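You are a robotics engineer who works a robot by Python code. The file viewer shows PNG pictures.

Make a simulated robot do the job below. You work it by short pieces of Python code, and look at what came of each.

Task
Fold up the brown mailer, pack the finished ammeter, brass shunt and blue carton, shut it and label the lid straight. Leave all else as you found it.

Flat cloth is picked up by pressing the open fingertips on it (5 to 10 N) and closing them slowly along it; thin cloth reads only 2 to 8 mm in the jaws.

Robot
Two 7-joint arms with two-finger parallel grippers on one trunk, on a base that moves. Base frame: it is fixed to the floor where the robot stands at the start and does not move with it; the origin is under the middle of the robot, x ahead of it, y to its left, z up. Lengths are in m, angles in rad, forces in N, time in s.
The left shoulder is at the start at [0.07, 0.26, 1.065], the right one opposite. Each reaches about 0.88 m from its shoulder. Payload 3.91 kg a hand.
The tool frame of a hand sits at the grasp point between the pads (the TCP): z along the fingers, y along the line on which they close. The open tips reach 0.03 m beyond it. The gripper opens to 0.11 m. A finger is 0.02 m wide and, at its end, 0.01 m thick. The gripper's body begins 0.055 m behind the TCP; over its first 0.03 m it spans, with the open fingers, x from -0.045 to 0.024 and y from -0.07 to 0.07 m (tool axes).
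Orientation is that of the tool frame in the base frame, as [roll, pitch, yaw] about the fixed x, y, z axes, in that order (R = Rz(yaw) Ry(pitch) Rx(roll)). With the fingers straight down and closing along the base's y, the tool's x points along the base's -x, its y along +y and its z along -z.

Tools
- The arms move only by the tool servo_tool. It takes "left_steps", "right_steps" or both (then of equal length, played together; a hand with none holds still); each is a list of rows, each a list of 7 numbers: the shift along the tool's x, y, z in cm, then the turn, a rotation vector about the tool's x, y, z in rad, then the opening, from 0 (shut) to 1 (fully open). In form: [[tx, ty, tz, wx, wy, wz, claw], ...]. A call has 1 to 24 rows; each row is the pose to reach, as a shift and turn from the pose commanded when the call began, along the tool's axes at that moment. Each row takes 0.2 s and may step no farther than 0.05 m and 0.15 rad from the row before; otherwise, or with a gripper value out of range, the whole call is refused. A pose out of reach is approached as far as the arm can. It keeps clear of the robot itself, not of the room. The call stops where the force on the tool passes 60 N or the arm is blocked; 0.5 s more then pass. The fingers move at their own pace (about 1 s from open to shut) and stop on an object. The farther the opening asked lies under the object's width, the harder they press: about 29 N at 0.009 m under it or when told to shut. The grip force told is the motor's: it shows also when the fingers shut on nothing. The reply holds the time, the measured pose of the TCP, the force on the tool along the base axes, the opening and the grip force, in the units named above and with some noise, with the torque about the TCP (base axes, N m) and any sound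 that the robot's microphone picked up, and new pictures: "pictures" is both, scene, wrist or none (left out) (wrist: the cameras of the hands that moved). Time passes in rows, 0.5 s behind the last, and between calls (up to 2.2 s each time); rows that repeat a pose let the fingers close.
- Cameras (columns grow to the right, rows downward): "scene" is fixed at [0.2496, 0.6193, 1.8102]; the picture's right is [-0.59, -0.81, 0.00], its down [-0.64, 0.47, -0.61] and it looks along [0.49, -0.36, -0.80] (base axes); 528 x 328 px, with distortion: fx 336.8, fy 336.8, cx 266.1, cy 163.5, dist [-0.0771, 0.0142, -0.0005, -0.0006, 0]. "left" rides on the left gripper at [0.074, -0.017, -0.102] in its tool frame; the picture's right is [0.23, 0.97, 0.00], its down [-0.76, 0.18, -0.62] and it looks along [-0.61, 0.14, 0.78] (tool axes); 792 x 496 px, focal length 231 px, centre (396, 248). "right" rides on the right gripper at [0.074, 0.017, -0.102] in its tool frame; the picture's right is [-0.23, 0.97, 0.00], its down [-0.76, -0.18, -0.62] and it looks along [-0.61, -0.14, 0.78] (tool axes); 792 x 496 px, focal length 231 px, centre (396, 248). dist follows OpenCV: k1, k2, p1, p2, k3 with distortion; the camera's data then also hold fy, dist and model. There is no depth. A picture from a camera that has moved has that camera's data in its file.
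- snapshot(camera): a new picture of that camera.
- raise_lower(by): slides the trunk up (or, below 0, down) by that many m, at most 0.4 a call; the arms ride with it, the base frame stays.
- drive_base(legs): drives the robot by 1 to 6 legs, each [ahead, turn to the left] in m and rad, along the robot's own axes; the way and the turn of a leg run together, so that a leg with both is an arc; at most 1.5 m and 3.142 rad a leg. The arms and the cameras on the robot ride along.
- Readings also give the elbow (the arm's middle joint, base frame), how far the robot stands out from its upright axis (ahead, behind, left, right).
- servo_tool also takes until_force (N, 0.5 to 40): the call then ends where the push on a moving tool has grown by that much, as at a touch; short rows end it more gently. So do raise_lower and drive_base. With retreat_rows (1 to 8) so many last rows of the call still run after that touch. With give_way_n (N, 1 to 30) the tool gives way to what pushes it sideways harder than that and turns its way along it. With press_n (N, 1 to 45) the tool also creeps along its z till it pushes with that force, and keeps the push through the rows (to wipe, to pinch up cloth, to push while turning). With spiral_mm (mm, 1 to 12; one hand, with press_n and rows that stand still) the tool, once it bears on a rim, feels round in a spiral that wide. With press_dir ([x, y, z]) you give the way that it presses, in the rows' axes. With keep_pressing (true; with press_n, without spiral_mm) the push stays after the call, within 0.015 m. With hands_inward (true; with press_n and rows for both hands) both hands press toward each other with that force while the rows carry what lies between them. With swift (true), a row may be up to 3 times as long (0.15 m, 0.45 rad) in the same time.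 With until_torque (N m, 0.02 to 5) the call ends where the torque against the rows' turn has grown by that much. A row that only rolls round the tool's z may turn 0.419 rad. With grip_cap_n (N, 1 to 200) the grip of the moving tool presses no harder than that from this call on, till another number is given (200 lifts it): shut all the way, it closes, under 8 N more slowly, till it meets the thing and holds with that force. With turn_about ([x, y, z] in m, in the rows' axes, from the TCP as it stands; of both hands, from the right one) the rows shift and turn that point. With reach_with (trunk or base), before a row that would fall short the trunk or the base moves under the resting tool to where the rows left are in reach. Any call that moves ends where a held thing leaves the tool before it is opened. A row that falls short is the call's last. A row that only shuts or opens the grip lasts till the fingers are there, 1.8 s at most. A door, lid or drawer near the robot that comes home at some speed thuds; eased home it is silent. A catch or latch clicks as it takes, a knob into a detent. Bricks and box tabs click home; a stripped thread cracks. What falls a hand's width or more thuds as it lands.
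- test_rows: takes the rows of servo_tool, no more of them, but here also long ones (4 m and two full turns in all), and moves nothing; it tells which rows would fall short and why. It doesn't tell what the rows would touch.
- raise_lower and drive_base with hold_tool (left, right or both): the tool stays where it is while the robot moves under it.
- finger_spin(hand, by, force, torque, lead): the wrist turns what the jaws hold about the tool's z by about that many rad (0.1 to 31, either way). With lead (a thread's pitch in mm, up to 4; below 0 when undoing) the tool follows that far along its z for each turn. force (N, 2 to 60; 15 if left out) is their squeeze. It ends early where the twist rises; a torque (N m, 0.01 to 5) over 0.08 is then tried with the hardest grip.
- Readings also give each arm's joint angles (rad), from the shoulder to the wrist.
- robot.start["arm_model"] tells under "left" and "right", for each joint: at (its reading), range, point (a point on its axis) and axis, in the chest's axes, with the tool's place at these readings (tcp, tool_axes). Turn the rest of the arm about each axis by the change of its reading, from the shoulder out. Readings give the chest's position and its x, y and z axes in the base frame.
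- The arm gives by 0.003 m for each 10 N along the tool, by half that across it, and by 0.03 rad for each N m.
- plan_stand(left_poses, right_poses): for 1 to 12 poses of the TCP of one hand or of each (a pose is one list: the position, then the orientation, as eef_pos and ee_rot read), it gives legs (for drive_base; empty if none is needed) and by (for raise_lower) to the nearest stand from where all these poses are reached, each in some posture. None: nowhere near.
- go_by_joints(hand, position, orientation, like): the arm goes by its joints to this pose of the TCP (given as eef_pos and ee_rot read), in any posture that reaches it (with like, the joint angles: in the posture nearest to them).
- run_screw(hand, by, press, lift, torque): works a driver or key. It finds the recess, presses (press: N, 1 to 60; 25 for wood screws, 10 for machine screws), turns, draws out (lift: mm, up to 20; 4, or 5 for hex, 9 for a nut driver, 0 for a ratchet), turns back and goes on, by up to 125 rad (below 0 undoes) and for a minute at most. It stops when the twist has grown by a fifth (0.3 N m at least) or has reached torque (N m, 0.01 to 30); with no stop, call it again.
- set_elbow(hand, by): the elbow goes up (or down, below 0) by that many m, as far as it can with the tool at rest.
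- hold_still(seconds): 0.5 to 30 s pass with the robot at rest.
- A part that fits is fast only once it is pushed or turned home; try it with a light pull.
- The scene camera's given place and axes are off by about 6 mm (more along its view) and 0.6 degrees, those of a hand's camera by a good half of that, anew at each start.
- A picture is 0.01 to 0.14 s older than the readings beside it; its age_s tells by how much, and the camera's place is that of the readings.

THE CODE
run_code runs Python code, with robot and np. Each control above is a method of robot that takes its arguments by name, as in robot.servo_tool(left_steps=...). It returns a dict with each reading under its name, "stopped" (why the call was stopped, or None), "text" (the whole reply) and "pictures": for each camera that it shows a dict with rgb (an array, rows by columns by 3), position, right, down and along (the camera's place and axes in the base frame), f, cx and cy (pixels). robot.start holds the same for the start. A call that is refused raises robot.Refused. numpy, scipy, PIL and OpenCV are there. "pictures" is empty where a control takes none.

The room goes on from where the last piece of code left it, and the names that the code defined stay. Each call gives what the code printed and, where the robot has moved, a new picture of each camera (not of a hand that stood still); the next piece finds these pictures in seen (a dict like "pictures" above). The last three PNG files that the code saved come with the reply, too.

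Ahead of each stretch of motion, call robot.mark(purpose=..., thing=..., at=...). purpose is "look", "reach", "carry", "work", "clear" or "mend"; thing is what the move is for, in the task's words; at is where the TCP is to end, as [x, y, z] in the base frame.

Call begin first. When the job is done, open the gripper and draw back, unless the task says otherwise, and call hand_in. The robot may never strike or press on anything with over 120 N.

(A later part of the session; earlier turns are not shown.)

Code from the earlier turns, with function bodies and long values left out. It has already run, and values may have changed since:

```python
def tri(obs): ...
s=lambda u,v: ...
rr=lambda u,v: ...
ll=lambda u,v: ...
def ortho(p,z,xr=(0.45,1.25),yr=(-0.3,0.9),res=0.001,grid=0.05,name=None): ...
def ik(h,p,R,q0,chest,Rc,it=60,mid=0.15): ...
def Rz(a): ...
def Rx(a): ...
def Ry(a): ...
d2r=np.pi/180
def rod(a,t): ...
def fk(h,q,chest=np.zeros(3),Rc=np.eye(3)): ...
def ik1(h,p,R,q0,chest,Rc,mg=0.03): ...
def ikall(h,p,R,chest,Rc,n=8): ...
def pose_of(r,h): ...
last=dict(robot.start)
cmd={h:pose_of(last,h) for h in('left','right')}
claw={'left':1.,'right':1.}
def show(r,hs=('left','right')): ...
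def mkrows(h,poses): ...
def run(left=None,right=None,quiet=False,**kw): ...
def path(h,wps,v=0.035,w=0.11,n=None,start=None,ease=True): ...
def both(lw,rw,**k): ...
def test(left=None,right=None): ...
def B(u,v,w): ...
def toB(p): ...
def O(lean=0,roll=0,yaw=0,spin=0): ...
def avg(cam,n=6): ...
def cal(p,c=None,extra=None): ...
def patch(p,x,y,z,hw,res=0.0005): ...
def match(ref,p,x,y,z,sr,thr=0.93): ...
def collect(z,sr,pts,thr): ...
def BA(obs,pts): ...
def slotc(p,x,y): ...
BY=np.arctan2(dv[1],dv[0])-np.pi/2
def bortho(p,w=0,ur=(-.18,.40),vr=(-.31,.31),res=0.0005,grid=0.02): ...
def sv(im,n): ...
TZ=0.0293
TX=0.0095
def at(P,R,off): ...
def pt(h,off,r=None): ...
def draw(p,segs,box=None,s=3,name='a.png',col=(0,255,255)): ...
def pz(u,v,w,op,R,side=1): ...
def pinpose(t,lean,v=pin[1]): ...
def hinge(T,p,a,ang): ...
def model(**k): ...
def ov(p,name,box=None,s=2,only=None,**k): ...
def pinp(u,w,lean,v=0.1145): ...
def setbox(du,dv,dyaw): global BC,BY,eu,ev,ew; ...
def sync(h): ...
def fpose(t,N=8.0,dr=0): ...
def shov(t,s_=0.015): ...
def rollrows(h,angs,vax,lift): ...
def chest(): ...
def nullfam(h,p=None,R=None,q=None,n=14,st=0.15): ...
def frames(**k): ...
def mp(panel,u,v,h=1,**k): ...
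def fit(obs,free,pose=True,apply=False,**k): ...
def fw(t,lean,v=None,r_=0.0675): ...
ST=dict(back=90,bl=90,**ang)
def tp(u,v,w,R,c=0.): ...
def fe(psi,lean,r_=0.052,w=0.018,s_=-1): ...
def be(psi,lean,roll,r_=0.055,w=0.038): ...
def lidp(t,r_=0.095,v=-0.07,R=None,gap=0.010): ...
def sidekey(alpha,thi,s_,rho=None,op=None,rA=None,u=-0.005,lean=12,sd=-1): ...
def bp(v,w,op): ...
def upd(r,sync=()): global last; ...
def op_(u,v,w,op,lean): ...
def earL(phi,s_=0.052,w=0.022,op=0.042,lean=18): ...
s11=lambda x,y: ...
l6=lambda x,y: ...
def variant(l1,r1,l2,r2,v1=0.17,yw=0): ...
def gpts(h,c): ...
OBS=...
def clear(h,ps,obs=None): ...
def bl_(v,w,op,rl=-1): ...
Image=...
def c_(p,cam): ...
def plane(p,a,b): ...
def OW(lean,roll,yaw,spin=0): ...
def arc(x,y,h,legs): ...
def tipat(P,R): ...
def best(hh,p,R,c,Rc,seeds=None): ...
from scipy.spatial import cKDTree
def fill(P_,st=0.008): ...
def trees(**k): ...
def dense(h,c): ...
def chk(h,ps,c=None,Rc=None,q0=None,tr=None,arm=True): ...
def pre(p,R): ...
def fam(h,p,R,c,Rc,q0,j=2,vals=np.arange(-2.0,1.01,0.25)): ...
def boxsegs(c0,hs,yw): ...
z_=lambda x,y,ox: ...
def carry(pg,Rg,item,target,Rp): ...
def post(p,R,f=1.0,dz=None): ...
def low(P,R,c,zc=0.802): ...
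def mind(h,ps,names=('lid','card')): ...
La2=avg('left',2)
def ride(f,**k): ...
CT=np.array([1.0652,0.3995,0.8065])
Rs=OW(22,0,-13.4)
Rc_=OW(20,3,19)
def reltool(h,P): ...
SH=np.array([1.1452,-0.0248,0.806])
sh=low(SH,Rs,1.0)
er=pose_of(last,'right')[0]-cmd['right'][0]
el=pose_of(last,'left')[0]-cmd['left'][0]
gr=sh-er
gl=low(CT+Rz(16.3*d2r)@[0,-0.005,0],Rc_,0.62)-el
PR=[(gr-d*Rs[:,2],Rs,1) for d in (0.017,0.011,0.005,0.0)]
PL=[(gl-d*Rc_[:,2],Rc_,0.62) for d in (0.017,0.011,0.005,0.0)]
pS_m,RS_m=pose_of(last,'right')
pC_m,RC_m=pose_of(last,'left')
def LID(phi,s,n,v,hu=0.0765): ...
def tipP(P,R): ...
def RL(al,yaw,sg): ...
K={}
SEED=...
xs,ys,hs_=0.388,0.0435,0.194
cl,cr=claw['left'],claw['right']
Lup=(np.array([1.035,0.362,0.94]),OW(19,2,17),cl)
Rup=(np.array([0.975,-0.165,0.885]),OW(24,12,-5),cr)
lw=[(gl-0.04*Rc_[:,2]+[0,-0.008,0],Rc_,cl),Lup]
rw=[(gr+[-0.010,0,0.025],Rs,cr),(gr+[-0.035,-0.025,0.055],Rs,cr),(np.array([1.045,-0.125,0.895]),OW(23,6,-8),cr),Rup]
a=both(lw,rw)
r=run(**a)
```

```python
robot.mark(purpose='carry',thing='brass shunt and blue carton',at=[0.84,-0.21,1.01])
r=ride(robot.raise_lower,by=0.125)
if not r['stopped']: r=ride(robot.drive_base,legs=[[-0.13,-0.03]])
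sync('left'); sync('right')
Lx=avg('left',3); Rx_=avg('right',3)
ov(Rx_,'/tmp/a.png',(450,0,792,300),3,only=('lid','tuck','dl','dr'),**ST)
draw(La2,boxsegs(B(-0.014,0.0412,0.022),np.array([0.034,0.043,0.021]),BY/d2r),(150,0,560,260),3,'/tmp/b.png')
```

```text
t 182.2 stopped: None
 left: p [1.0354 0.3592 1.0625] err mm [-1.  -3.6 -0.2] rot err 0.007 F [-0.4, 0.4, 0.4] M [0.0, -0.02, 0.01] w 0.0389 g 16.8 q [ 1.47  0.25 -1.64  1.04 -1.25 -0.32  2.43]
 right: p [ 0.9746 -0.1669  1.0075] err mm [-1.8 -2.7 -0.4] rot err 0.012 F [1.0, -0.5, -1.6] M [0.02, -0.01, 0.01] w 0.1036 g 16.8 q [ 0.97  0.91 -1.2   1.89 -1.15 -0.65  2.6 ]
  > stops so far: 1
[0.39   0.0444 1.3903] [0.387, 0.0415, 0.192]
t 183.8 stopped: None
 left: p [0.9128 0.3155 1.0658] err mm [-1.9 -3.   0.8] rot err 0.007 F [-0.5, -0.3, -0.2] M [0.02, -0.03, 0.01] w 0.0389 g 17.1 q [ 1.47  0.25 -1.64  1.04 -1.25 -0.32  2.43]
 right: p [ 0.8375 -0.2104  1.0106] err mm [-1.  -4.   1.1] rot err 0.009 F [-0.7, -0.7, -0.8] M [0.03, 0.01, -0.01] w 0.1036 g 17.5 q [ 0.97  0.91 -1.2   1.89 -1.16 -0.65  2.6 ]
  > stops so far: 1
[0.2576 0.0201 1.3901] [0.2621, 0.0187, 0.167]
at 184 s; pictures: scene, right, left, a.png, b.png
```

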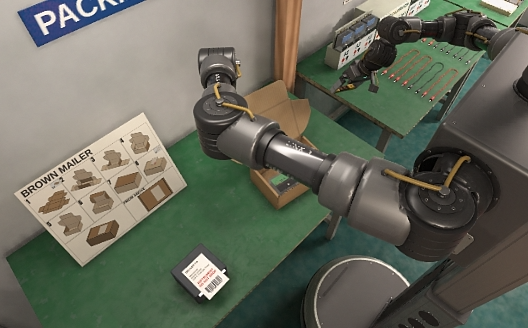

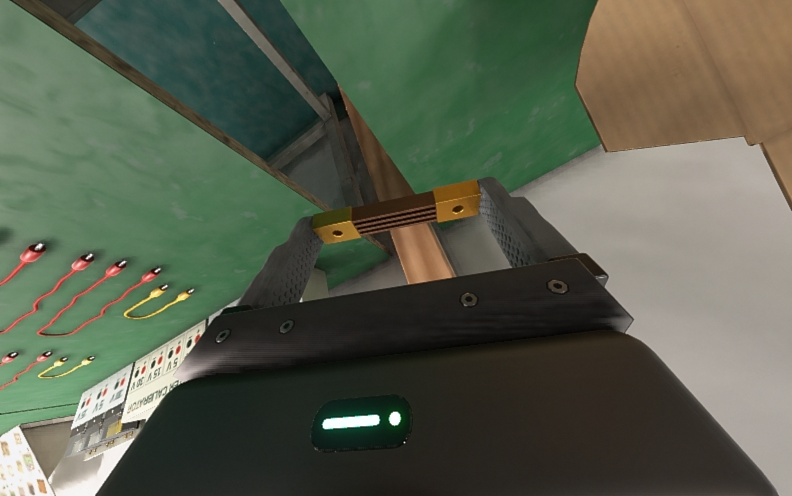

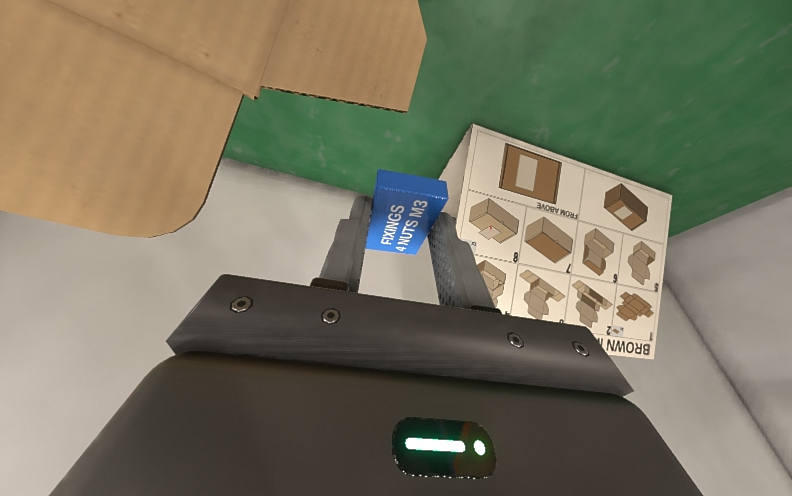

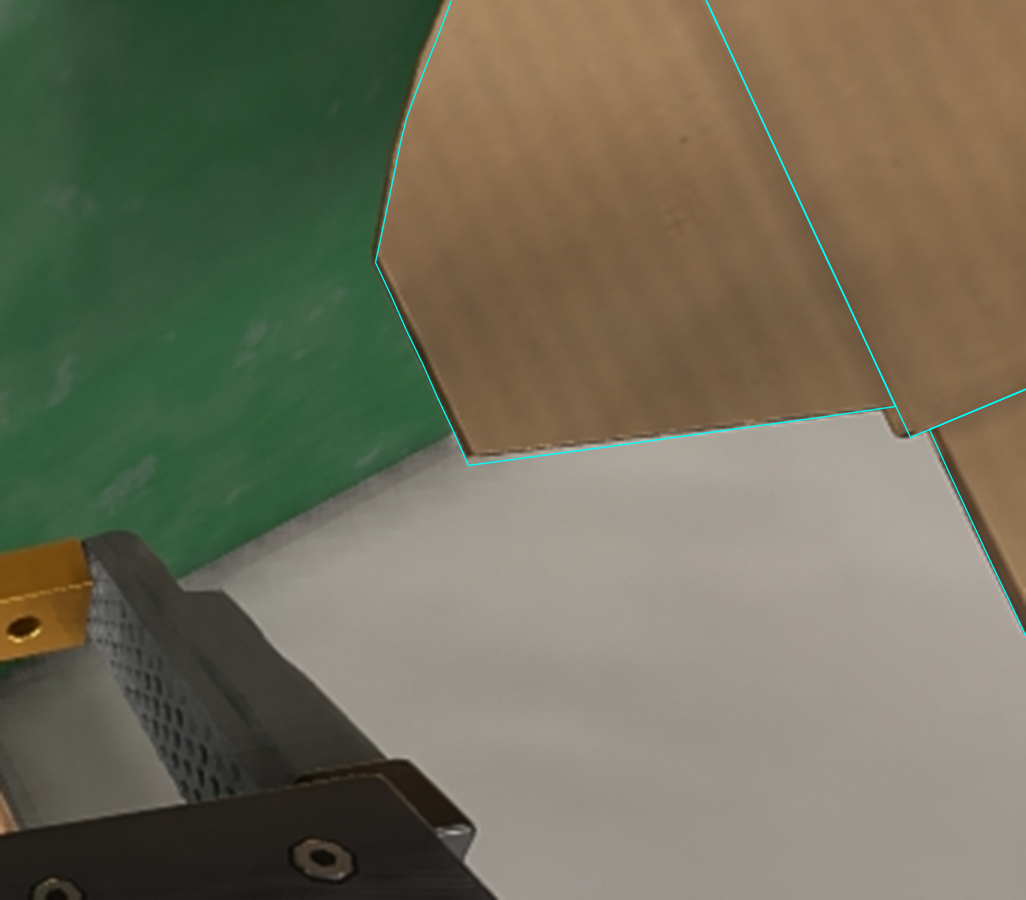

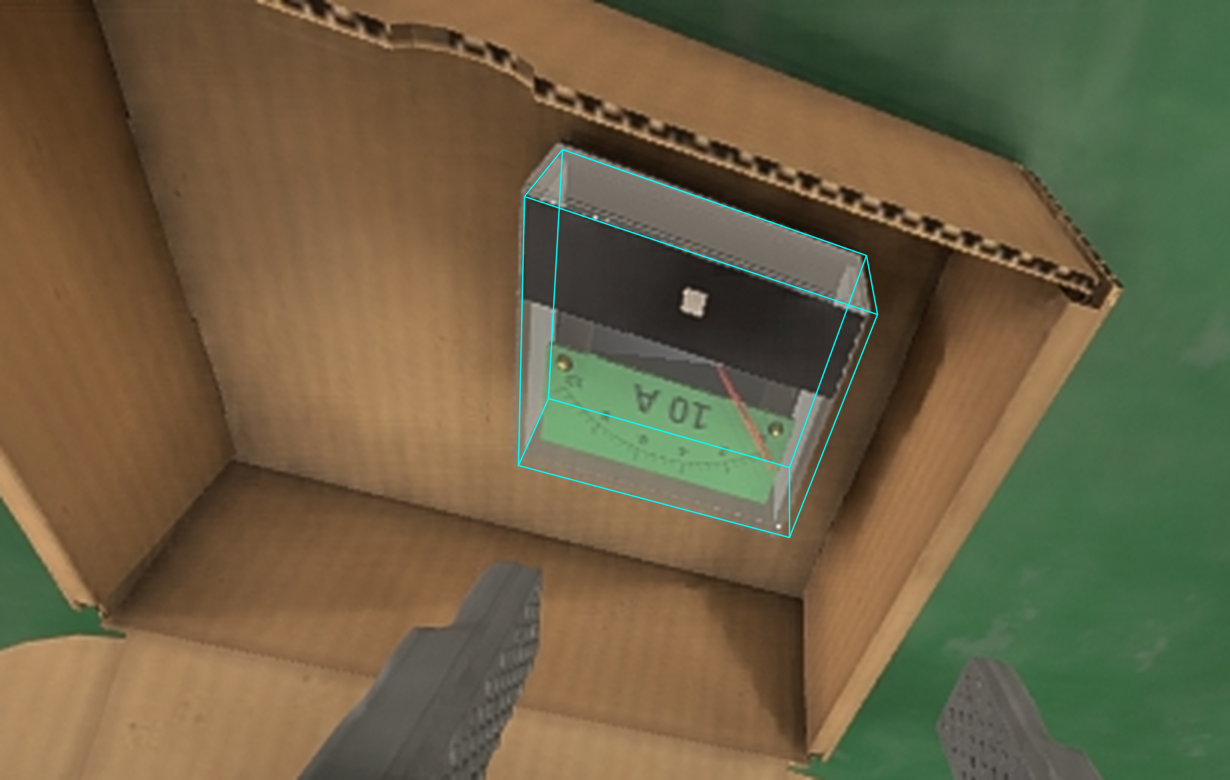

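```python
OBS['meter']=(B(-0.014,0.0408,0.022),np.array([0.034,0.043,0.021]),BY/d2r)
cr,cl=claw['right'],claw['left']
Rp=O(18); offS=RS_m.T@(SH-pS_m); pp=B(0.054,-0.006,0.0075)-Rp@offS; print(toB(pp))
rw=[(np.array([0.765,-0.10,0.97]),OW(22,22,-8),cr),(pp+[-0.025,-0.085,0.105],O(19,16,-4),cr),(pp+[-0.018,-0.015,0.083],O(18,7,-1),cr),(pp+[-0.008,0,0.042],O(18,1),cr),(pp+[-0.001,0,0.007],Rp,cr)]
Lw=(np.array([0.755,0.36,1.0]),OW(20,-8,6),cl)
lw=[(np.array([0.83,0.345,1.06]),OW(19,-2,12),cl),Lw]
a=both(lw,rw); print(len(a['left'])); chk('left',[(p,R,0.36) for p,R,c in a['left']]); chk('right',[(p,R,0.95) for p,R,c in a['right']]); test(**a)
tr=trees(); print(np.round([tr['walls'].query(dense('right',0.95)@R.T+p)[0].min() for p,R,c in a['right']],3))
```

```text
[ 0.0454 -0.0048  0.0339]
15
left {'lid': (0.042, 2), '-ik': (-0.0, 14), 'margin': (0.269, 0)}
right {'table': (0.012, 14), 'lid': (0.022, 14), 'walls': (0.004, 9), 'meter': (0.013, 14), '-ik': (-0.0, 14), 'margin': (0.147, 7), 'arm-lid': (0.056, 14)}
every row is in reach
[0.167 0.152 0.134 0.115 0.094 0.073 0.059 0.055 0.019 0.004 0.028 0.032 0.025 0.019 0.012]
at 184 s; pictures: scene
```

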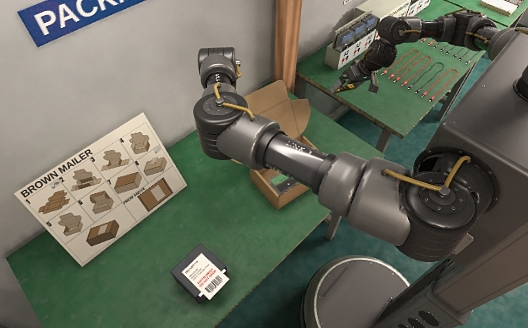

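```python
rw=[(np.array([0.765,-0.10,0.98]),OW(22,24,-10),cr),(pp+[-0.025,-0.08,0.122],O(20,18,-6),cr),(pp+[-0.020,-0.012,0.098],O(19,10,-3),cr),(pp+[-0.009,0,0.045],O(18,2),cr),(pp+[-0.001,0,0.008],Rp,cr)]
a=both(lw,rw); d=[tr['walls'].query(dense('right',0.95)@R.T+p)[0].min() for p,R,c in a['right']]; print(np.round(d,3))
t=robot.test_rows(right_steps=[[float(v) for v in row] for row in mkrows('right',a['right'])])['text']; print(t)
if min(d)>0.01 and 'every row' in t:
    robot.mark(purpose='carry',thing='brass shunt',at=pp.tolist())
    r=run(**a)
    if not r['stopped']:
        r=run(right=[(pp+[0,0,d],Rp,cr) for d in (0.005,0.002,-0.001,-0.004,-0.007)],until_force=2.5)
        print(toB(pose_of(last,'right')[0]))
```

```text
[0.168 0.153 0.136 0.118 0.101 0.083 0.074 0.05  0.025 0.024 0.039 0.032 0.026 0.02  0.013]
every row is in reach
t 188.0 stopped: None
 left: p [0.7576 0.3614 0.9976] err mm [ 2.6  1.4 -2.4] rot err 0.004 F [-0.4, 0.8, -0.7] M [0.01, 0.01, 0.01] w 0.0389 g 17.0 q [ 1.24  0.76 -1.57  1.8  -1.05 -0.47  2.42]
 right: p [0.7956 0.1187 0.8408] err mm [ 3.5  2.3 -3.4] rot err 0.003 F [0.2, -0.2, -1.5] M [-0.02, 0.04, 0.01] w 0.1036 g 17.5 q [ 0.96 -0.09 -1.56  0.9  -1.   -0.78  2.5 ]
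  > left joints allow a turn about the tool's z of: [5.585, -0.698]
  > right joints allow a turn about the tool's z of: [2.269, -6.283]
  > stops so far: 1
t 189.3 stopped: stopped in row 4 (right hand): the force on the tool changed by as much as was asked; the commanded pose now lies on the row's line, as far along as the tool got
 right: p [0.7972 0.1175 0.8351] err mm [0. 0. 0.] rot err 0.000 F [0.3, 0.8, -1.2] M [-0.01, 0.0, 0.04] w 0.1036 g 17.1 q [ 0.95 -0.1  -1.56  0.87 -0.98 -0.77  2.48]
  > right joints allow a turn about the tool's z of: [2.269, -6.283]
  > stops so far: 1
  > stopped in row 4 (right hand): the force on the tool changed by as much as was asked; the commanded pose now lies on the row's line, as far along as the tool got
[ 0.0494 -0.0037  0.0328]
at 189 s; pictures: scene, right, left
```

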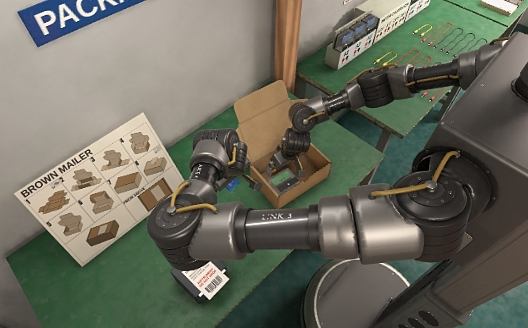

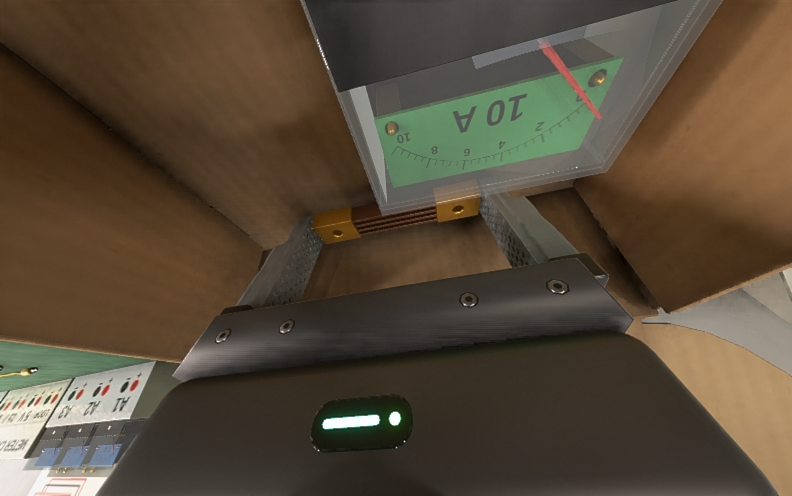

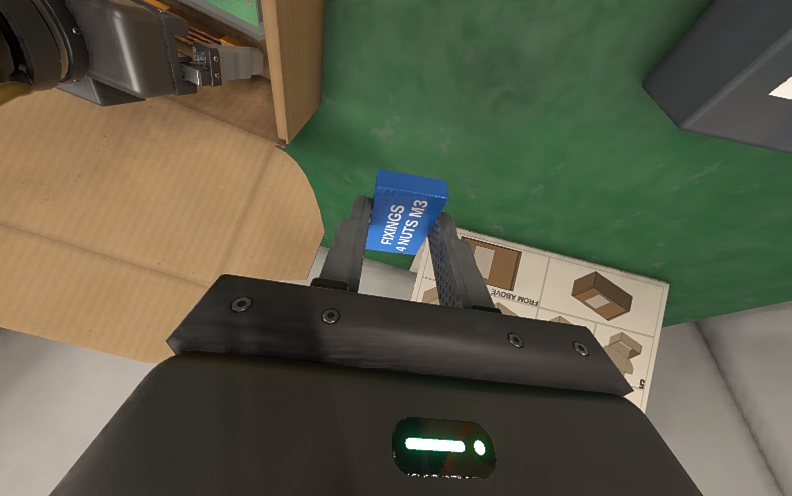

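```python
p,R=cmd['right']; r0=[(p,R,1.0)]
RF={'left':O(5,-48),'right':O(5,48)}
phi0=-29.0
Rpf=(tipP(LID(phi0,0.092,-0.026,-0.205,0.082),RF['right']),RF['right'],0.0)
rw=[(p+[-0.010,0,0.042],O(18,2),1.0),(p+[-0.022,-0.012,0.098],O(19,10,-3),0.95),(p+[-0.03,-0.09,0.125],O(18,22,-6),0.6)]
PR1=r0+path('right',rw,start=r0[-1]); q=chk('right',PR1); test(right=PR1)
rw2=[(np.array([0.80,-0.10,0.97]),O(12,38,-3),0.15),(Rpf[0]+[-0.035,-0.008,0.003],RF['right'],0.0),Rpf]
Rp=O(15); offC_=RC_m.T@(CT-pC_m); offC_[1]=0; pp=B(0.0,-0.045,0.0075+0.0027)-Rp@offC_; print(toB(pp))
lw=[(np.array([0.745,0.22,0.975]),O(20,-14,3),cl),(pp+[-0.008,0.03,0.10],O(17,-12),cl),(pp+[-0.004,0.004,0.05],O(15,-4),cl),(pp+[0,0,0.008],Rp,cl)]
n=max(len(path('left',lw)),len(path('right',rw2,start=PR1[-1])))
PL=path('left',lw,n=n); PR2=path('right',rw2,start=PR1[-1],n=n)
chk('left',[(p_,R_,0.42) for p_,R_,c in PL]); chk('right',PR2,q0=q); test(left=PL); test(right=PR1[::2]+PR2)
def hh(PL,PR): return np.round([cKDTree(dense('left',a[2])@a[1].T+a[0]).query(dense('right',b[2])@b[1].T+b[0])[0].min() for a,b in zip(PL,PR)],3)
print(hh(PL,PR2))
```

```text
right {'table': (0.003, 0), 'lid': (0.014, 0), 'walls': (0.004, 0), 'meter': (0.015, 0), '-ik': (-0.0, 7), 'margin': (0.239, 7), 'arm-lid': (0.048, 0)}
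every row is in reach
[-0.0084 -0.045   0.0403]
left {'table': (0.019, 11), 'walls': (0.012, 11), 'meter': (0.01, 11), '-ik': (-0.0, 11), 'margin': (0.253, 9)}
right {'lid': (0.02, 11), 'walls': (0.035, 0), '-ik': (-0.007, 8), 'margin': (0.03, 6)}
left hand would fall short: row 6, 7, 8, 9, 10, 11, 12 (row 6: the arm would meet the other arm; short by 0.02 m and 0.017 rad; the last pose is in reach with the trunk moved by -0.35 m; with reach_with the robot looks for a place from which the rows are in reach)
every row is in reach
[0.233 0.234 0.235 0.234 0.228 0.209 0.183 0.167 0.149 0.142 0.147 0.155]
at 189 s; pictures: scene
```

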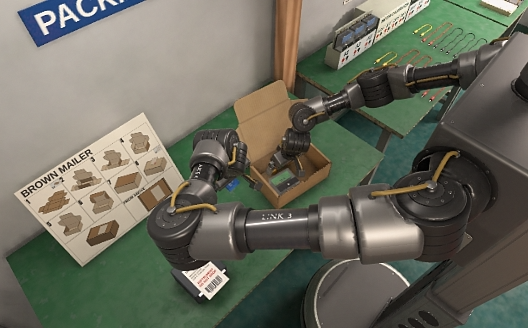

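```python
robot.mark(purpose='clear',thing='brass shunt',at=PR1[-1][0].tolist())
r=run(right=PR1); Ry_=avg('right',2); Image.fromarray(Ry_['rgb']).save('/tmp/a.png')
def ok(**k):
    a={h+'_steps':[[float(v) for v in row] for row in mkrows(h,x if len(x)<=24 else [x[int(i)] for i in np.linspace(0,len(x)-1,24)])] for h,x in k.items()}
    t=robot.test_rows(**a)['text']; print(t); return 'every row' in t
if not r['stopped'] and ok(left=PL,right=PR2):
    robot.mark(purpose='carry',thing='blue carton',at=pp.tolist())
    r=run(left=PL,right=PR2)
    if not r['stopped']:
        r=run(left=[(pp+[0,0,d],Rp,cl) for d in (0.005,0.002,-0.001,-0.004,-0.006)],until_force=2.0)
        print(toB(pose_of(last,'left')[0]))
```

```text
t 191.6 stopped: None
 right: p [0.7644 0.0267 0.9616] err mm [-2.8 -0.8  1.5] rot err 0.005 F [0.4, 1.0, 0.8] M [-0.05, -0.03, 0.02] w 0.068 g 0.1 q [ 0.88  0.42 -1.25  1.82 -1.18 -0.88  2.87]
  > right joints allow a turn about the tool's z of: [0.175, -6.283]
  > stops so far: 1
every row is in reach
t 194.5 stopped: None
 left: p [0.7415 0.0783 0.8488] err mm [ 2.4  1.7 -1.8] rot err 0.004 F [0.1, 0.8, 0.3] M [-0.02, 0.02, -0.01] w 0.0388 g 17.2 q [ 1.03 -0.04 -1.78  1.2  -1.03 -0.65  2.52]
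 right: p [ 0.8917 -0.1056  0.9754] err mm [-1.2  0.6  2.7] rot err 0.005 F [0.2, 0.3, 0.0] M [0.0, 0.02, 0.0] w 0.0 g 4.1 q [ 0.92  0.7  -1.12  1.24 -0.9   0.23  2.1 ]
  > left joints allow a turn about the tool's z of: [6.109, -2.443]
  > right joints allow a turn about the tool's z of: [1.222, -5.76]
  > stops so far: 1
t 195.8 stopped: stopped in row 4 (left hand): the force on the tool changed by as much as was asked; the commanded pose now lies on the row's line, as far along as the tool got
 left: p [0.7418 0.0761 0.8432] err mm [0. 0. 0.] rot err 0.000 F [0.4, -0.2, 0.3] M [-0.01, 0.0, -0.01] w 0.0388 g 16.7 q [ 1.02 -0.04 -1.78  1.18 -1.01 -0.65  2.51]
  > left joints allow a turn about the tool's z of: [6.109, -2.443]
  > stops so far: 1
  > stopped in row 4 (left hand): the force on the tool changed by as much as was asked; the commanded pose now lies on the row's line, as far along as the tool got
[-0.0057 -0.0455  0.0409]
at 196 s; pictures: scene, right, left, a.png
```

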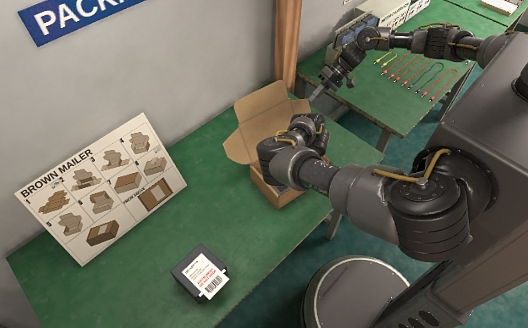

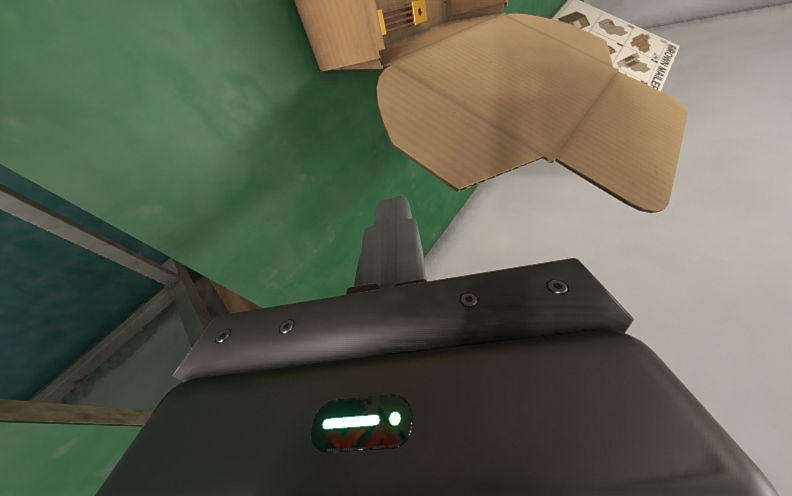

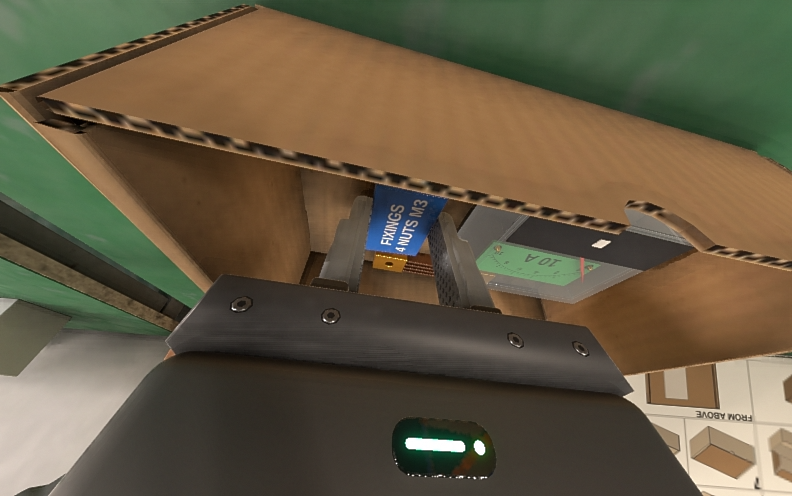

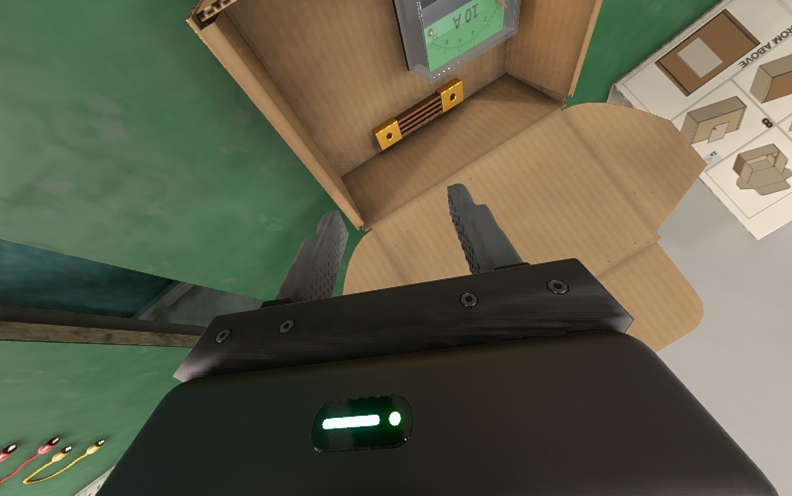

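```python
p,R=cmd['left']; l0=[(p,R,0.43)]
Lpf=(tipP(LID(phi0,0.092,-0.026,0.205,0.082),RF['left']),RF['left'],0.0)
lw=[(p+[-0.003,0,0.045],O(15,-3),0.43),(p+[-0.002,0.03,0.10],O(16,-12),0.4),(np.array([0.75,0.21,0.975]),O(15,-24),0.2)]
PL1=l0+path('left',lw,start=l0[-1]); q=chk('left',PL1)
lw2=[(np.array([0.80,0.34,0.98]),O(9,-40),0.0),(Lpf[0]+[-0.035,0.008,0.003],RF['left'],0.0),Lpf]
PL2=path('left',lw2,start=PL1[-1]); chk('left',PL2,q0=q)
if ok(left=PL1+PL2):
    robot.mark(purpose='clear',thing='blue carton',at=PL1[-1][0].tolist())
    r=run(left=PL1); Ly=avg('left',3); Image.fromarray(Ly['rgb']).save('/tmp/a.png')
    if not r['stopped']:
        robot.mark(purpose='reach',thing='brown mailer, left dust flap',at=PL2[-1][0].tolist())
        r=run(left=PL2)
        Lf=avg('left',4); Rf=avg('right',4)
        ov(Lf,'/tmp/b.png',(60,0,500,260),3,only=('lid','tuck','dl','dr','back'),**ST)
        ov(Rf,'/tmp/c.png',(290,0,730,260),3,only=('lid','tuck','dl','dr','back'),**ST)
```

```text
left {'table': (0.011, 0), 'walls': (0.006, 0), 'meter': (0.004, 0), '-ik': (-0.0, 8), 'margin': (0.124, 8)}
left {'lid': (0.021, 7), 'walls': (0.053, 0), '-ik': (-0.013, 3), 'margin': (0.03, 1)}
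every row is in reach
t 198.3 stopped: None
 left: p [0.7489 0.2102 0.9764] err mm [-1.1  0.2  1.4] rot err 0.006 F [-0.1, 0.3, -0.5] M [-0.02, 0.0, -0.02] w 0.0217 g 0.1 q [ 1.11  0.56 -1.48  1.74 -0.94 -0.36  2.39]
  > left joints allow a turn about the tool's z of: [5.76, -0.698]
  > stops so far: 1
t 201.2 stopped: None
 left: p [0.8963 0.3471 0.972 ] err mm [ 0.1 -0.1 -0.7] rot err 0.008 F [-1.3, 0.1, -0.3] M [0.02, 0.0, 0.0] w 0.0002 g 22.6 q [ 1.2   0.2  -2.2   0.19 -0.24  1.32  2.39]
  > left joints allow a turn about the tool's z of: [5.76, -0.524]
  > stops so far: 1
at 201 s; pictures: scene, left, a.png, b.png, c.png
```

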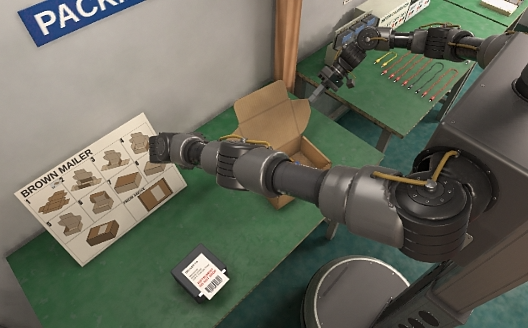

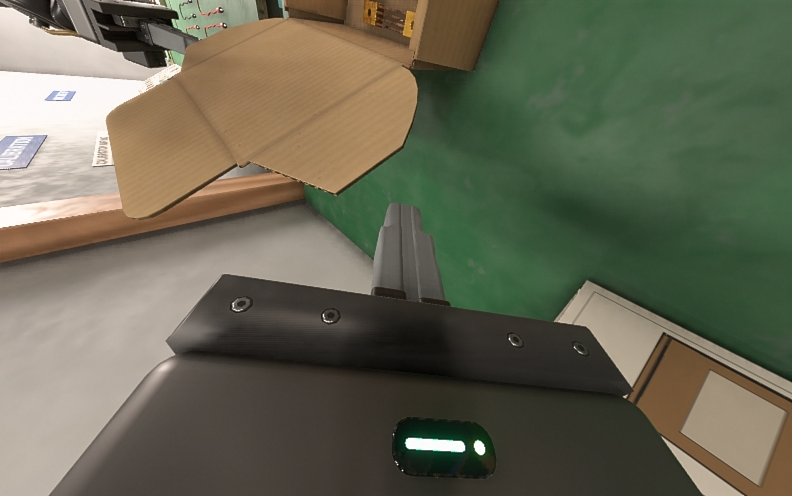

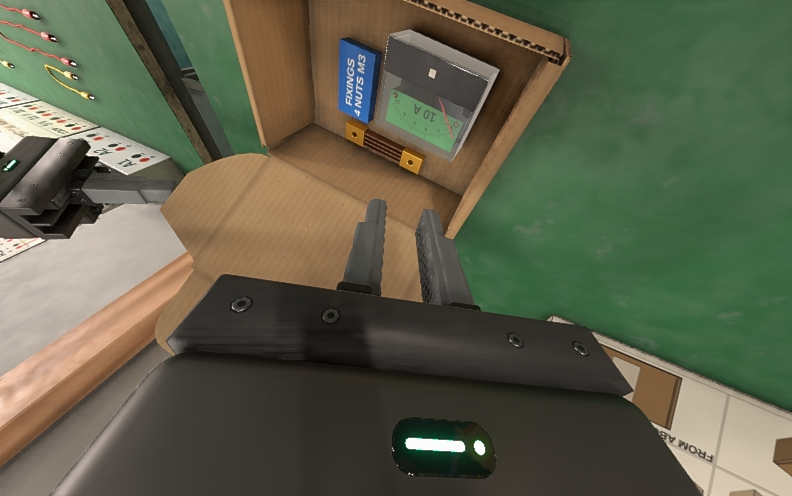

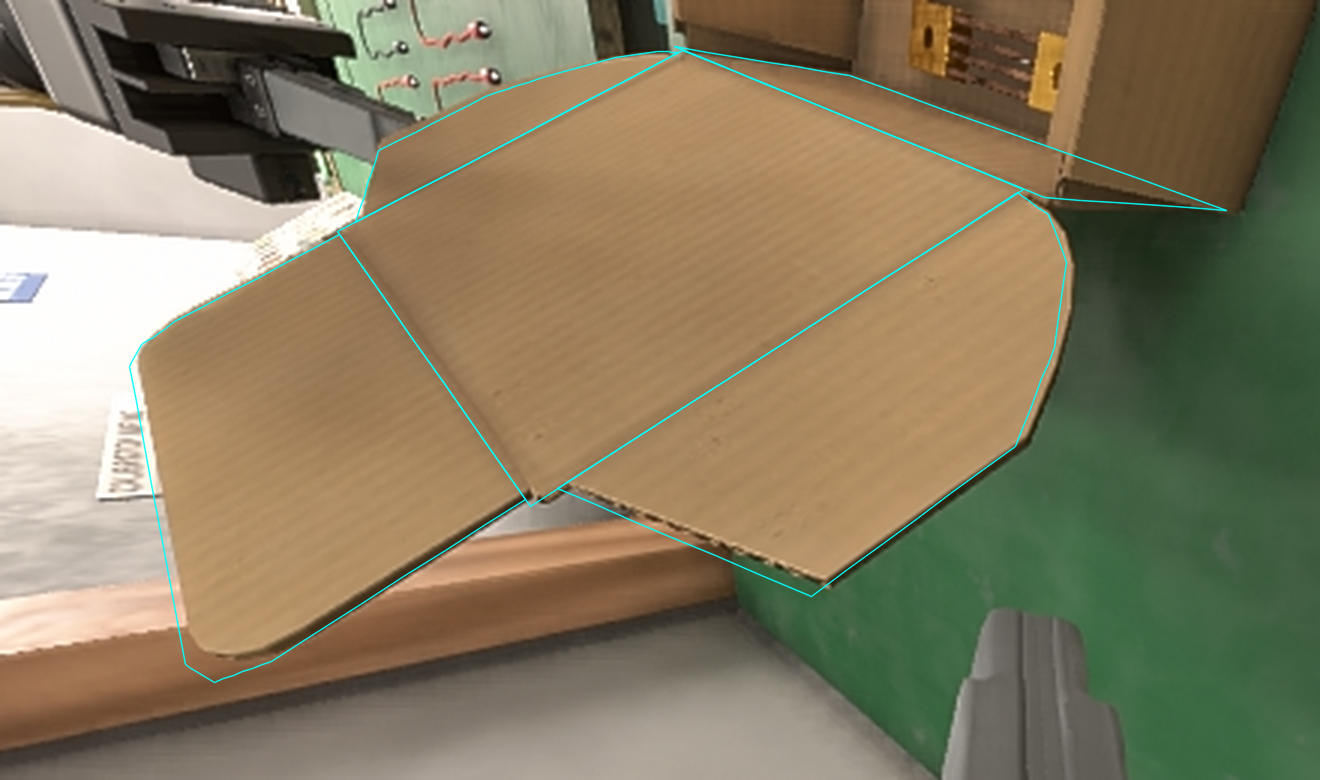

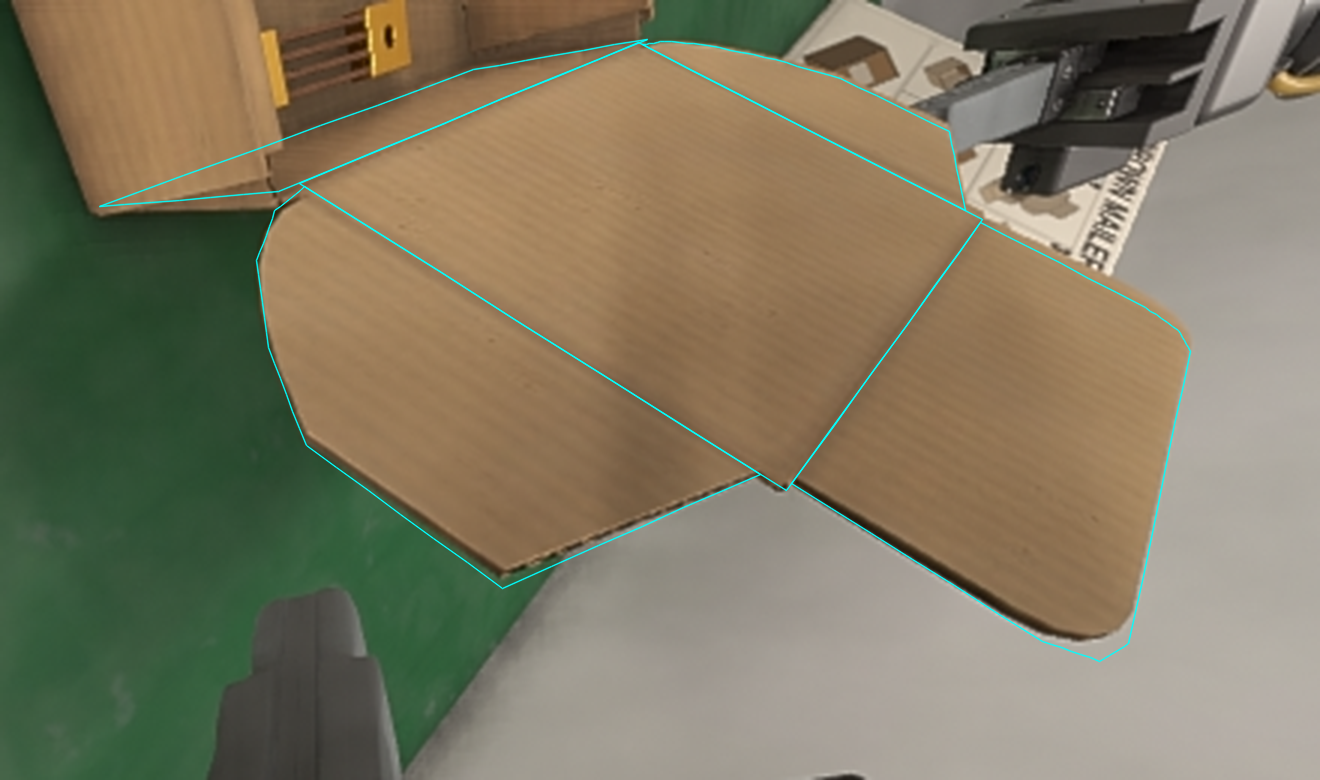

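```python
z3=lambda x,y,ox:(ox+x/3,y/3)
obs=[(Lf,'dl',275,181,*z3(828,580,60)),(Lf,'dl',226,181,*z3(1024,441,60)),(Lf,'lid',309,106.5,*z3(540,499,60)),(Lf,'lid',309,-106.5,*z3(343,231,60)),(Lf,'dr',275,-181,*z3(381,147,60)),(Lf,'base',78,119,*z3(1238,208,60)),
(Rf,'dr',275,-181,*z3(505,570,290)),(Rf,'dr',226,-181,*z3(310,433,290)),(Rf,'lid',309,-106.5,*z3(783,487,290)),(Rf,'lid',309,106.5,*z3(980,217,290)),(Rf,'dl',275,181,*z3(948,130,290)),(Rf,'base',78,-119,*z3(98,212,290))]
o=fit(obs,['back','lid','dl','dr'],apply=True,**ST); ST.update(o)
for a_,b_ in ((0,10),(2,9),(3,8),(4,6)): X,e_=tri([(cal(obs[i][0]),*obs[i][4:]) for i in(a_,b_)]); print(obs[a_][1:4],(toB(X)*1e3).round(1),e_)
def Mf(x): return np.sign(x)*np.where(abs(x)<40,abs(x),40+0.27*(abs(x)-40))*d2r
def vert(phi,th,r,s,hu=0.079):
    t=th*d2r; a=phi*d2r; n=r*np.sin(t)-0.003*np.cos(t); v=0.1065+r*np.cos(t)+0.003*np.sin(t)
    return np.array([hu-s*np.sin(a)-n*np.cos(a),v,0.083+s*np.cos(a)-n*np.sin(a)])
def sim(WP,mu,ratio,phi0=-29):
    WP=np.array(WP,float); T=np.linspace(0,len(WP)-1,120); out=[]; phi=phi0; prev=None
    for t in T:
        w=[np.interp(t,np.arange(len(WP)),WP[:,k]) for k in range(4)]; P=vert(*w)
        ph=phi+np.linspace(-3,6,901); a=ph*d2r; du,dw=P[0]-0.079,P[2]-0.083
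        s=-du*np.sin(a)+dw*np.cos(a); n=-du*np.cos(a)-dw*np.sin(a); dv=P[1]-0.1065
        r=np.hypot(n,dv); th=np.degrees(np.arctan2(n,dv)+np.arcsin(np.clip(0.003/r,0,1)))
        E=np.cumsum((Mf(ph-phi0)+2*ratio*Mf(np.maximum(th,0))*np.gradient(th,ph))*0.01*d2r)
        if prev is not None: E=E+mu*2*prev[2]*np.hypot(s-prev[0],r-prev[1])
        i=np.argmin(E); phi=ph[i]; prev=(s[i],r[i],ratio*Mf(max(th[i],0))/r[i]); out.append((phi,th[i],r[i]*1e3,s[i]*1e3))
    return np.array(out)[np.round(np.linspace(0,119,len(WP))).astype(int)]
WA=[(-29,0,.060,.092),(-22,8,.060,.092),(-15,22,.059,.092),(-9,38,.057,.092),(-5,55,.055,.093),(-2,72,.053,.094),(0,88,.052,.095),(3,100,.051,.096),(25,100,.05,.096),(46,100,.05,.096)]
for mu,ratio in ((0.8,0.66),(0.5,0.66),(0.8,1.0),(0.5,1.0),(0.3,0.66)):
    print(mu,ratio,[tuple(int(round(x)) for x in row) for row in sim(WA,mu,ratio)[2:]])
```

```text
du,dv,dyaw [-1.69  0.33  0.44] {'back': np.float64(86.2), 'lid': np.float64(-26.0), 'dl': np.float64(-0.5), 'dr': np.float64(-0.0)} res [ 0.5  1.7  0.2 -1.  -1.5  1.5 -0.3  1.1 -0.3 -1.1  0.6  0.7 -1.7  0.4  0.1 -0.2  0.5  0.5  0.7 -0.8 -1.3 -1.9 -1.4 -0. ]
('dl', 275, 181) [141.2 179.7 184.4] [0.0017, 0.0017]
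('lid', 309, 106.5) [156.8 104.9 212.6] [0.0006, 0.0006]
('lid', 309, -106.5) [ 155.9 -107.3  213. ] [0.0002, 0.0002]
('dr', 275, -181) [ 140.6 -179.4  184.1] [0.0001, 0.0001]
0.8 0.66 [(-8, 11, 57, 94), (5, 16, 48, 97), (18, 12, 34, 103), (26, 6, 19, 106), (30, 1, 6, 108), (32, 210, 6, 109), (53, 212, 6, 108), (73, 211, 6, 108)]
0.5 0.66 [(-8, 10, 56, 94), (6, 15, 47, 97), (18, 11, 34, 103), (26, 6, 19, 106), (30, 2, 6, 108), (32, 210, 6, 109), (53, 212, 6, 108), (73, 211, 6, 108)]
0.8 1.0 [(-6, 7, 56, 94), (8, 10, 47, 98), (19, 7, 34, 103), (27, 4, 19, 106), (30, 1, 6, 108), (32, 210, 6, 109), (53, 212, 6, 108), (73, 211, 6, 108)]
0.5 1.0 [(-6, 7, 56, 94), (8, 10, 47, 98), (19, 7, 34, 103), (27, 4, 19, 106), (30, 1, 6, 108), (32, 210, 6, 109), (53, 212, 6, 108), (73, 211, 6, 108)]
0.3 0.66 [(-8, 10, 56, 94), (6, 14, 47, 97), (18, 11, 34, 103), (26, 6, 19, 106), (30, 2, 6, 108), (32, 210, 6, 109), (53, 212, 6, 108), (73, 211, 6, 108)]
at 201 s; pictures: none, as the robot has not moved
```

```python
cands={'a':[(-30,0,.063,.074),(-18,10,.063,.074),(-6,22,.062,.074),(2,38,.060,.075),(5,55,.058,.077),(6,72,.056,.079),(6,88,.054,.081),(7,100,.052,.083),(25,100,.051,.084),(45,100,.05,.085)],
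'b':[(-30,0,.063,.072),(-14,10,.063,.072),(0,22,.063,.072),(9,38,.061,.073),(12,55,.058,.076),(12,72,.055,.079),(11,88,.053,.081),(11,100,.051,.083),(25,100,.050,.084),(45,100,.05,.085)]}
for k,W_ in cands.items():
  for mu,ratio in ((0.8,0.66),(0.5,0.66),(0.8,1.0),(0.5,1.0),(0.8,0.45),(1.1,0.66)):
    print(k,mu,ratio,[tuple(int(round(x)) for x in row) for row in sim(W_,mu,ratio,-30)[2:]])
```

```text
a 0.8 0.66 [(-6, 21, 62, 74), (1, 40, 61, 74), (2, 57, 61, 74), (2, 74, 62, 75), (0, 88, 62, 75), (0, 98, 63, 75), (17, 98, 63, 75), (35, 98, 63, 76)]
a 0.5 0.66 [(-5, 20, 62, 74), (2, 38, 60, 75), (3, 56, 60, 76), (3, 73, 60, 76), (1, 88, 61, 76), (1, 98, 61, 76), (17, 98, 62, 76), (24, 96, 77, 62)]
a 0.8 1.0 [(-1, 15, 60, 76), (17, 19, 51, 82), (34, 10, 36, 90), (40, 5, 20, 95), (41, 1, 6, 97), (40, 210, 6, 98), (56, 210, 6, 98), (75, 211, 6, 98)]
a 0.5 1.0 [(0, 14, 60, 76), (20, 15, 50, 82), (34, 10, 36, 90), (40, 5, 20, 95), (41, 1, 6, 97), (40, 210, 6, 98), (56, 210, 6, 98), (75, 211, 6, 98)]
a 0.8 0.45 [(-8, 23, 63, 74), (-1, 41, 62, 73), (1, 58, 63, 73), (1, 74, 63, 74), (-1, 88, 63, 74), (-1, 98, 64, 74), (16, 98, 65, 74), (34, 98, 65, 74)]
a 1.1 0.66 [(-6, 22, 62, 74), (0, 40, 62, 74), (2, 58, 62, 74), (1, 74, 62, 74), (0, 88, 62, 75), (0, 98, 63, 75), (16, 98, 63, 75), (35, 98, 64, 75)]
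b 0.8 0.66 [(0, 22, 63, 72), (7, 40, 63, 72), (7, 58, 63, 72), (5, 74, 63, 73), (3, 88, 64, 73), (2, 98, 64, 73), (15, 98, 65, 73), (34, 98, 66, 73)]
b 0.5 0.66 [(-1, 22, 63, 72), (7, 40, 63, 72), (7, 58, 63, 72), (5, 74, 63, 73), (3, 88, 64, 73), (1, 98, 65, 73), (14, 98, 66, 73), (11, 96, 89, 43)]
b 0.8 1.0 [(1, 20, 62, 73), (8, 39, 62, 73), (9, 58, 62, 73), (6, 74, 62, 74), (4, 88, 62, 74), (3, 98, 63, 74), (16, 98, 63, 74), (35, 98, 64, 75)]
b 0.5 1.0 [(3, 18, 62, 73), (26, 17, 51, 80), (41, 10, 36, 89), (46, 5, 20, 94), (46, 1, 6, 97), (43, 211, 6, 97), (56, 212, 6, 98), (75, 211, 6, 98)]
b 0.8 0.45 [(-2, 23, 64, 72), (6, 41, 63, 71), (7, 59, 64, 71), (5, 75, 64, 72), (2, 88, 65, 72), (1, 98, 66, 72), (13, 98, 66, 72), (32, 97, 68, 72)]
b 1.1 0.66 [(0, 22, 63, 72), (7, 40, 63, 72), (7, 58, 63, 72), (5, 74, 63, 73), (3, 88, 64, 73), (2, 98, 64, 73), (15, 98, 65, 73), (34, 98, 66, 74)]
at 201 s; pictures: none, as the robot has not moved
```

```python
def sim2(WP,mu,ratio,phi0=-26):
    WP=np.array(WP,float); T=np.linspace(0,len(WP)-1,160); out=[]; phi=-30; prev=None
    for t in T:
        w=[np.interp(t,np.arange(len(WP)),WP[:,k]) for k in range(5)]
        ph=phi+np.linspace(-3,6,901); a=ph*d2r; dE=Mf(ph-phi0)-0.16*np.sin(a); G=[]
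        for k in (1,2):
            P=vert(w[0],w[k],w[3],w[4]); du,dw=P[0]-0.079,P[2]-0.083
            s=-du*np.sin(a)+dw*np.cos(a); n=-du*np.cos(a)-dw*np.sin(a); dv=P[1]-0.1065
            r=np.hypot(n,dv); th=np.degrees(np.arctan2(n,dv)+np.arcsin(np.clip(0.003/r,0,1))); G.append((s,r,th))
            dE=dE+ratio*Mf(np.maximum(th,0))*np.gradient(th,ph)
        E=np.cumsum(dE*0.01*d2r)
        if prev is not None:
            for (s,r,th),pv in zip(G,prev): E=E+mu*pv[2]*np.hypot(s-pv[0],r-pv[1])
        i=np.argmin(E); phi=ph[i]; prev=[(s[i],r[i],ratio*Mf(max(th[i],0))/r[i]) for s,r,th in G]; out.append((phi,G[0][2][i],G[1][2][i],G[0][1][i]*1e3,G[1][1][i]*1e3))
    return np.array(out)[np.round(np.linspace(0,159,len(WP))).astype(int)]
rc,sc_=0.054,0.086
WA=[(-30,0,-5,rc,sc_),(-18,12,-2,rc,sc_),(-6,25,4,rc,sc_),(2,40,15,rc,sc_),(6,55,30,rc,sc_),(7,70,48,rc,sc_),(7,84,68,rc,sc_),(7,93,86,rc,sc_),(8,95,95,rc,sc_),(25,95,95,rc,sc_),(44,95,95,rc,sc_)]
for mu,ratio in ((0.8,0.66),(0.5,0.66),(0.8,1.0),(0.5,1.0),(0.8,0.45),(0.4,0.66)):
    print(mu,ratio,[tuple(int(round(x)) for x in row) for row in sim2(WA,mu,ratio)[[3,4,5,6,8,9,10]]])
SG={'left':1,'right':-1}
def fl(h,phi,th,r=None,s=None,R=None,back=0.0):
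    r=r or rc; s=s or sc_; sg=SG[h]
    if R is None: R=O(np.interp(phi,[-30,7,45],[5,12,22]),-sg*np.interp(phi,[7,45],[48,43]))
    P=vert(phi,th,r,s,hu=np.interp(phi,[-30,5],[0.082,0.0775])); a=phi*d2r; P=P+back*np.array([np.cos(a),0,np.sin(a)])
    return (at(B(P[0],sg*P[1],P[2]),R,(TX-0.001,-sg*0.008,TZ-0.001)),R,0.0)
A={h:[fl(h,-30,0,back=0.018)]+[fl(h,w[0],w[k]) for w in WA[1:]] for h,k in(('left',1),('right',2))}
for h in A:
    print(h,[toB(x[0]).round(3).tolist() for x in A[h][:3]],toB(cmd[h][0]).round(3))
    for w,x in zip(WA,A[h]):
        tr=trees(back=np.interp(w[0],[-30,5],[86,89]),lid=w[0]+90-np.interp(w[0],[-30,5],[86,89]),dl=max(w[1],0),dr=max(w[2],0))
        X=dense(h,0); Xw=X@x[1].T+x[0]; hi=X[:,2]<-0.05
        print('   ',w[:3],'body-lid %.3f'%tr['lid'].query(Xw[hi])[0].min(),'finger-lid %.3f'%tr['lid'].query(Xw[~hi])[0].min(),'walls %.3f'%tr['walls'].query(Xw)[0].min())
ok(**A)
```

```text
0.8 0.66 [(2, 40, 15, 54, 54), (6, 55, 30, 54, 54), (7, 70, 49, 54, 54), (7, 84, 67, 54, 54), (8, 95, 95, 54, 54), (25, 95, 95, 54, 54), (44, 95, 95, 54, 54)]
0.5 0.66 [(5, 36, 10, 51, 53), (11, 50, 23, 48, 51), (11, 68, 44, 48, 50), (11, 83, 65, 48, 49), (11, 96, 95, 49, 49), (28, 96, 96, 49, 49), (47, 96, 96, 49, 49)]
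0.8 1.0 [(9, 31, 5, 49, 53), (27, 21, -5, 35, 49), (37, 9, -10, 21, 39), (40, 3, -8, 9, 24), (40, -90, 270, 2, 2), (57, 270, 270, 2, 2), (76, 270, 270, 2, 2)]
0.5 1.0 [(11, 27, 0, 47, 53), (29, 16, -8, 34, 49), (37, 9, -10, 21, 39), (40, 3, -8, 9, 24), (40, -90, 270, 2, 2), (57, 270, 270, 2, 2), (76, 270, 270, 2, 2)]
0.8 0.45 [(2, 40, 16, 54, 54), (6, 55, 31, 54, 54), (7, 70, 49, 54, 54), (7, 84, 68, 54, 54), (8, 95, 95, 54, 54), (25, 95, 95, 54, 54), (44, 95, 95, 54, 54)]
0.4 0.66 [(7, 34, 8, 50, 53), (22, 31, 3, 37, 48), (36, 14, -7, 21, 39), (40, 5, -7, 9, 24), (40, -90, 270, 2, 2), (57, 270, 270, 2, 2), (76, 270, 270, 2, 2)]
left [[0.149, 0.187, 0.16], [0.104, 0.187, 0.181], [0.072, 0.184, 0.184]] [0.15  0.225 0.17 ]
    (-30, 0, -5) body-lid 0.042 finger-lid 0.003 walls 0.095
    (-18, 12, -2) body-lid 0.047 finger-lid 0.002 walls 0.088
    (-6, 25, 4) body-lid 0.047 finger-lid 0.003 walls 0.087
    (2, 40, 15) body-lid 0.049 finger-lid 0.003 walls 0.081
    (6, 55, 30) body-lid 0.052 finger-lid 0.002 walls 0.073
    (7, 70, 48) body-lid 0.056 finger-lid 0.002 walls 0.066
    (7, 84, 68) body-lid 0.045 finger-lid 0.001 walls 0.063
    (7, 93, 86) body-lid 0.037 finger-lid 0.001 walls 0.063
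    (8, 95, 95) body-lid 0.035 finger-lid 0.001 walls 0.062
    (25, 95, 95) body-lid 0.028 finger-lid 0.001 walls 0.039
    (44, 95, 95) body-lid 0.018 finger-lid 0.001 walls 0.009
right [[0.149, -0.187, 0.16], [0.117, -0.187, 0.177], [0.091, -0.188, 0.182]] [ 0.147 -0.228  0.17 ]
    (-30, 0, -5) body-lid 0.042 finger-lid 0.003 walls 0.095
    (-18, 12, -2) body-lid 0.047 finger-lid 0.001 walls 0.089
    (-6, 25, 4) body-lid 0.047 finger-lid 0.001 walls 0.088
    (2, 40, 15) body-lid 0.047 finger-lid 0.002 walls 0.087
    (6, 55, 30) body-lid 0.048 finger-lid 0.003 walls 0.082
    (7, 70, 48) body-lid 0.051 finger-lid 0.003 walls 0.075
    (7, 84, 68) body-lid 0.055 finger-lid 0.002 walls 0.067
    (7, 93, 86) body-lid 0.044 finger-lid 0.001 walls 0.063
    (8, 95, 95) body-lid 0.035 finger-lid 0.001 walls 0.062
    (25, 95, 95) body-lid 0.028 finger-lid 0.001 walls 0.039
    (44, 95, 95) body-lid 0.018 finger-lid 0.001 walls 0.009
every row is in reach
at 201 s; pictures: scene
```

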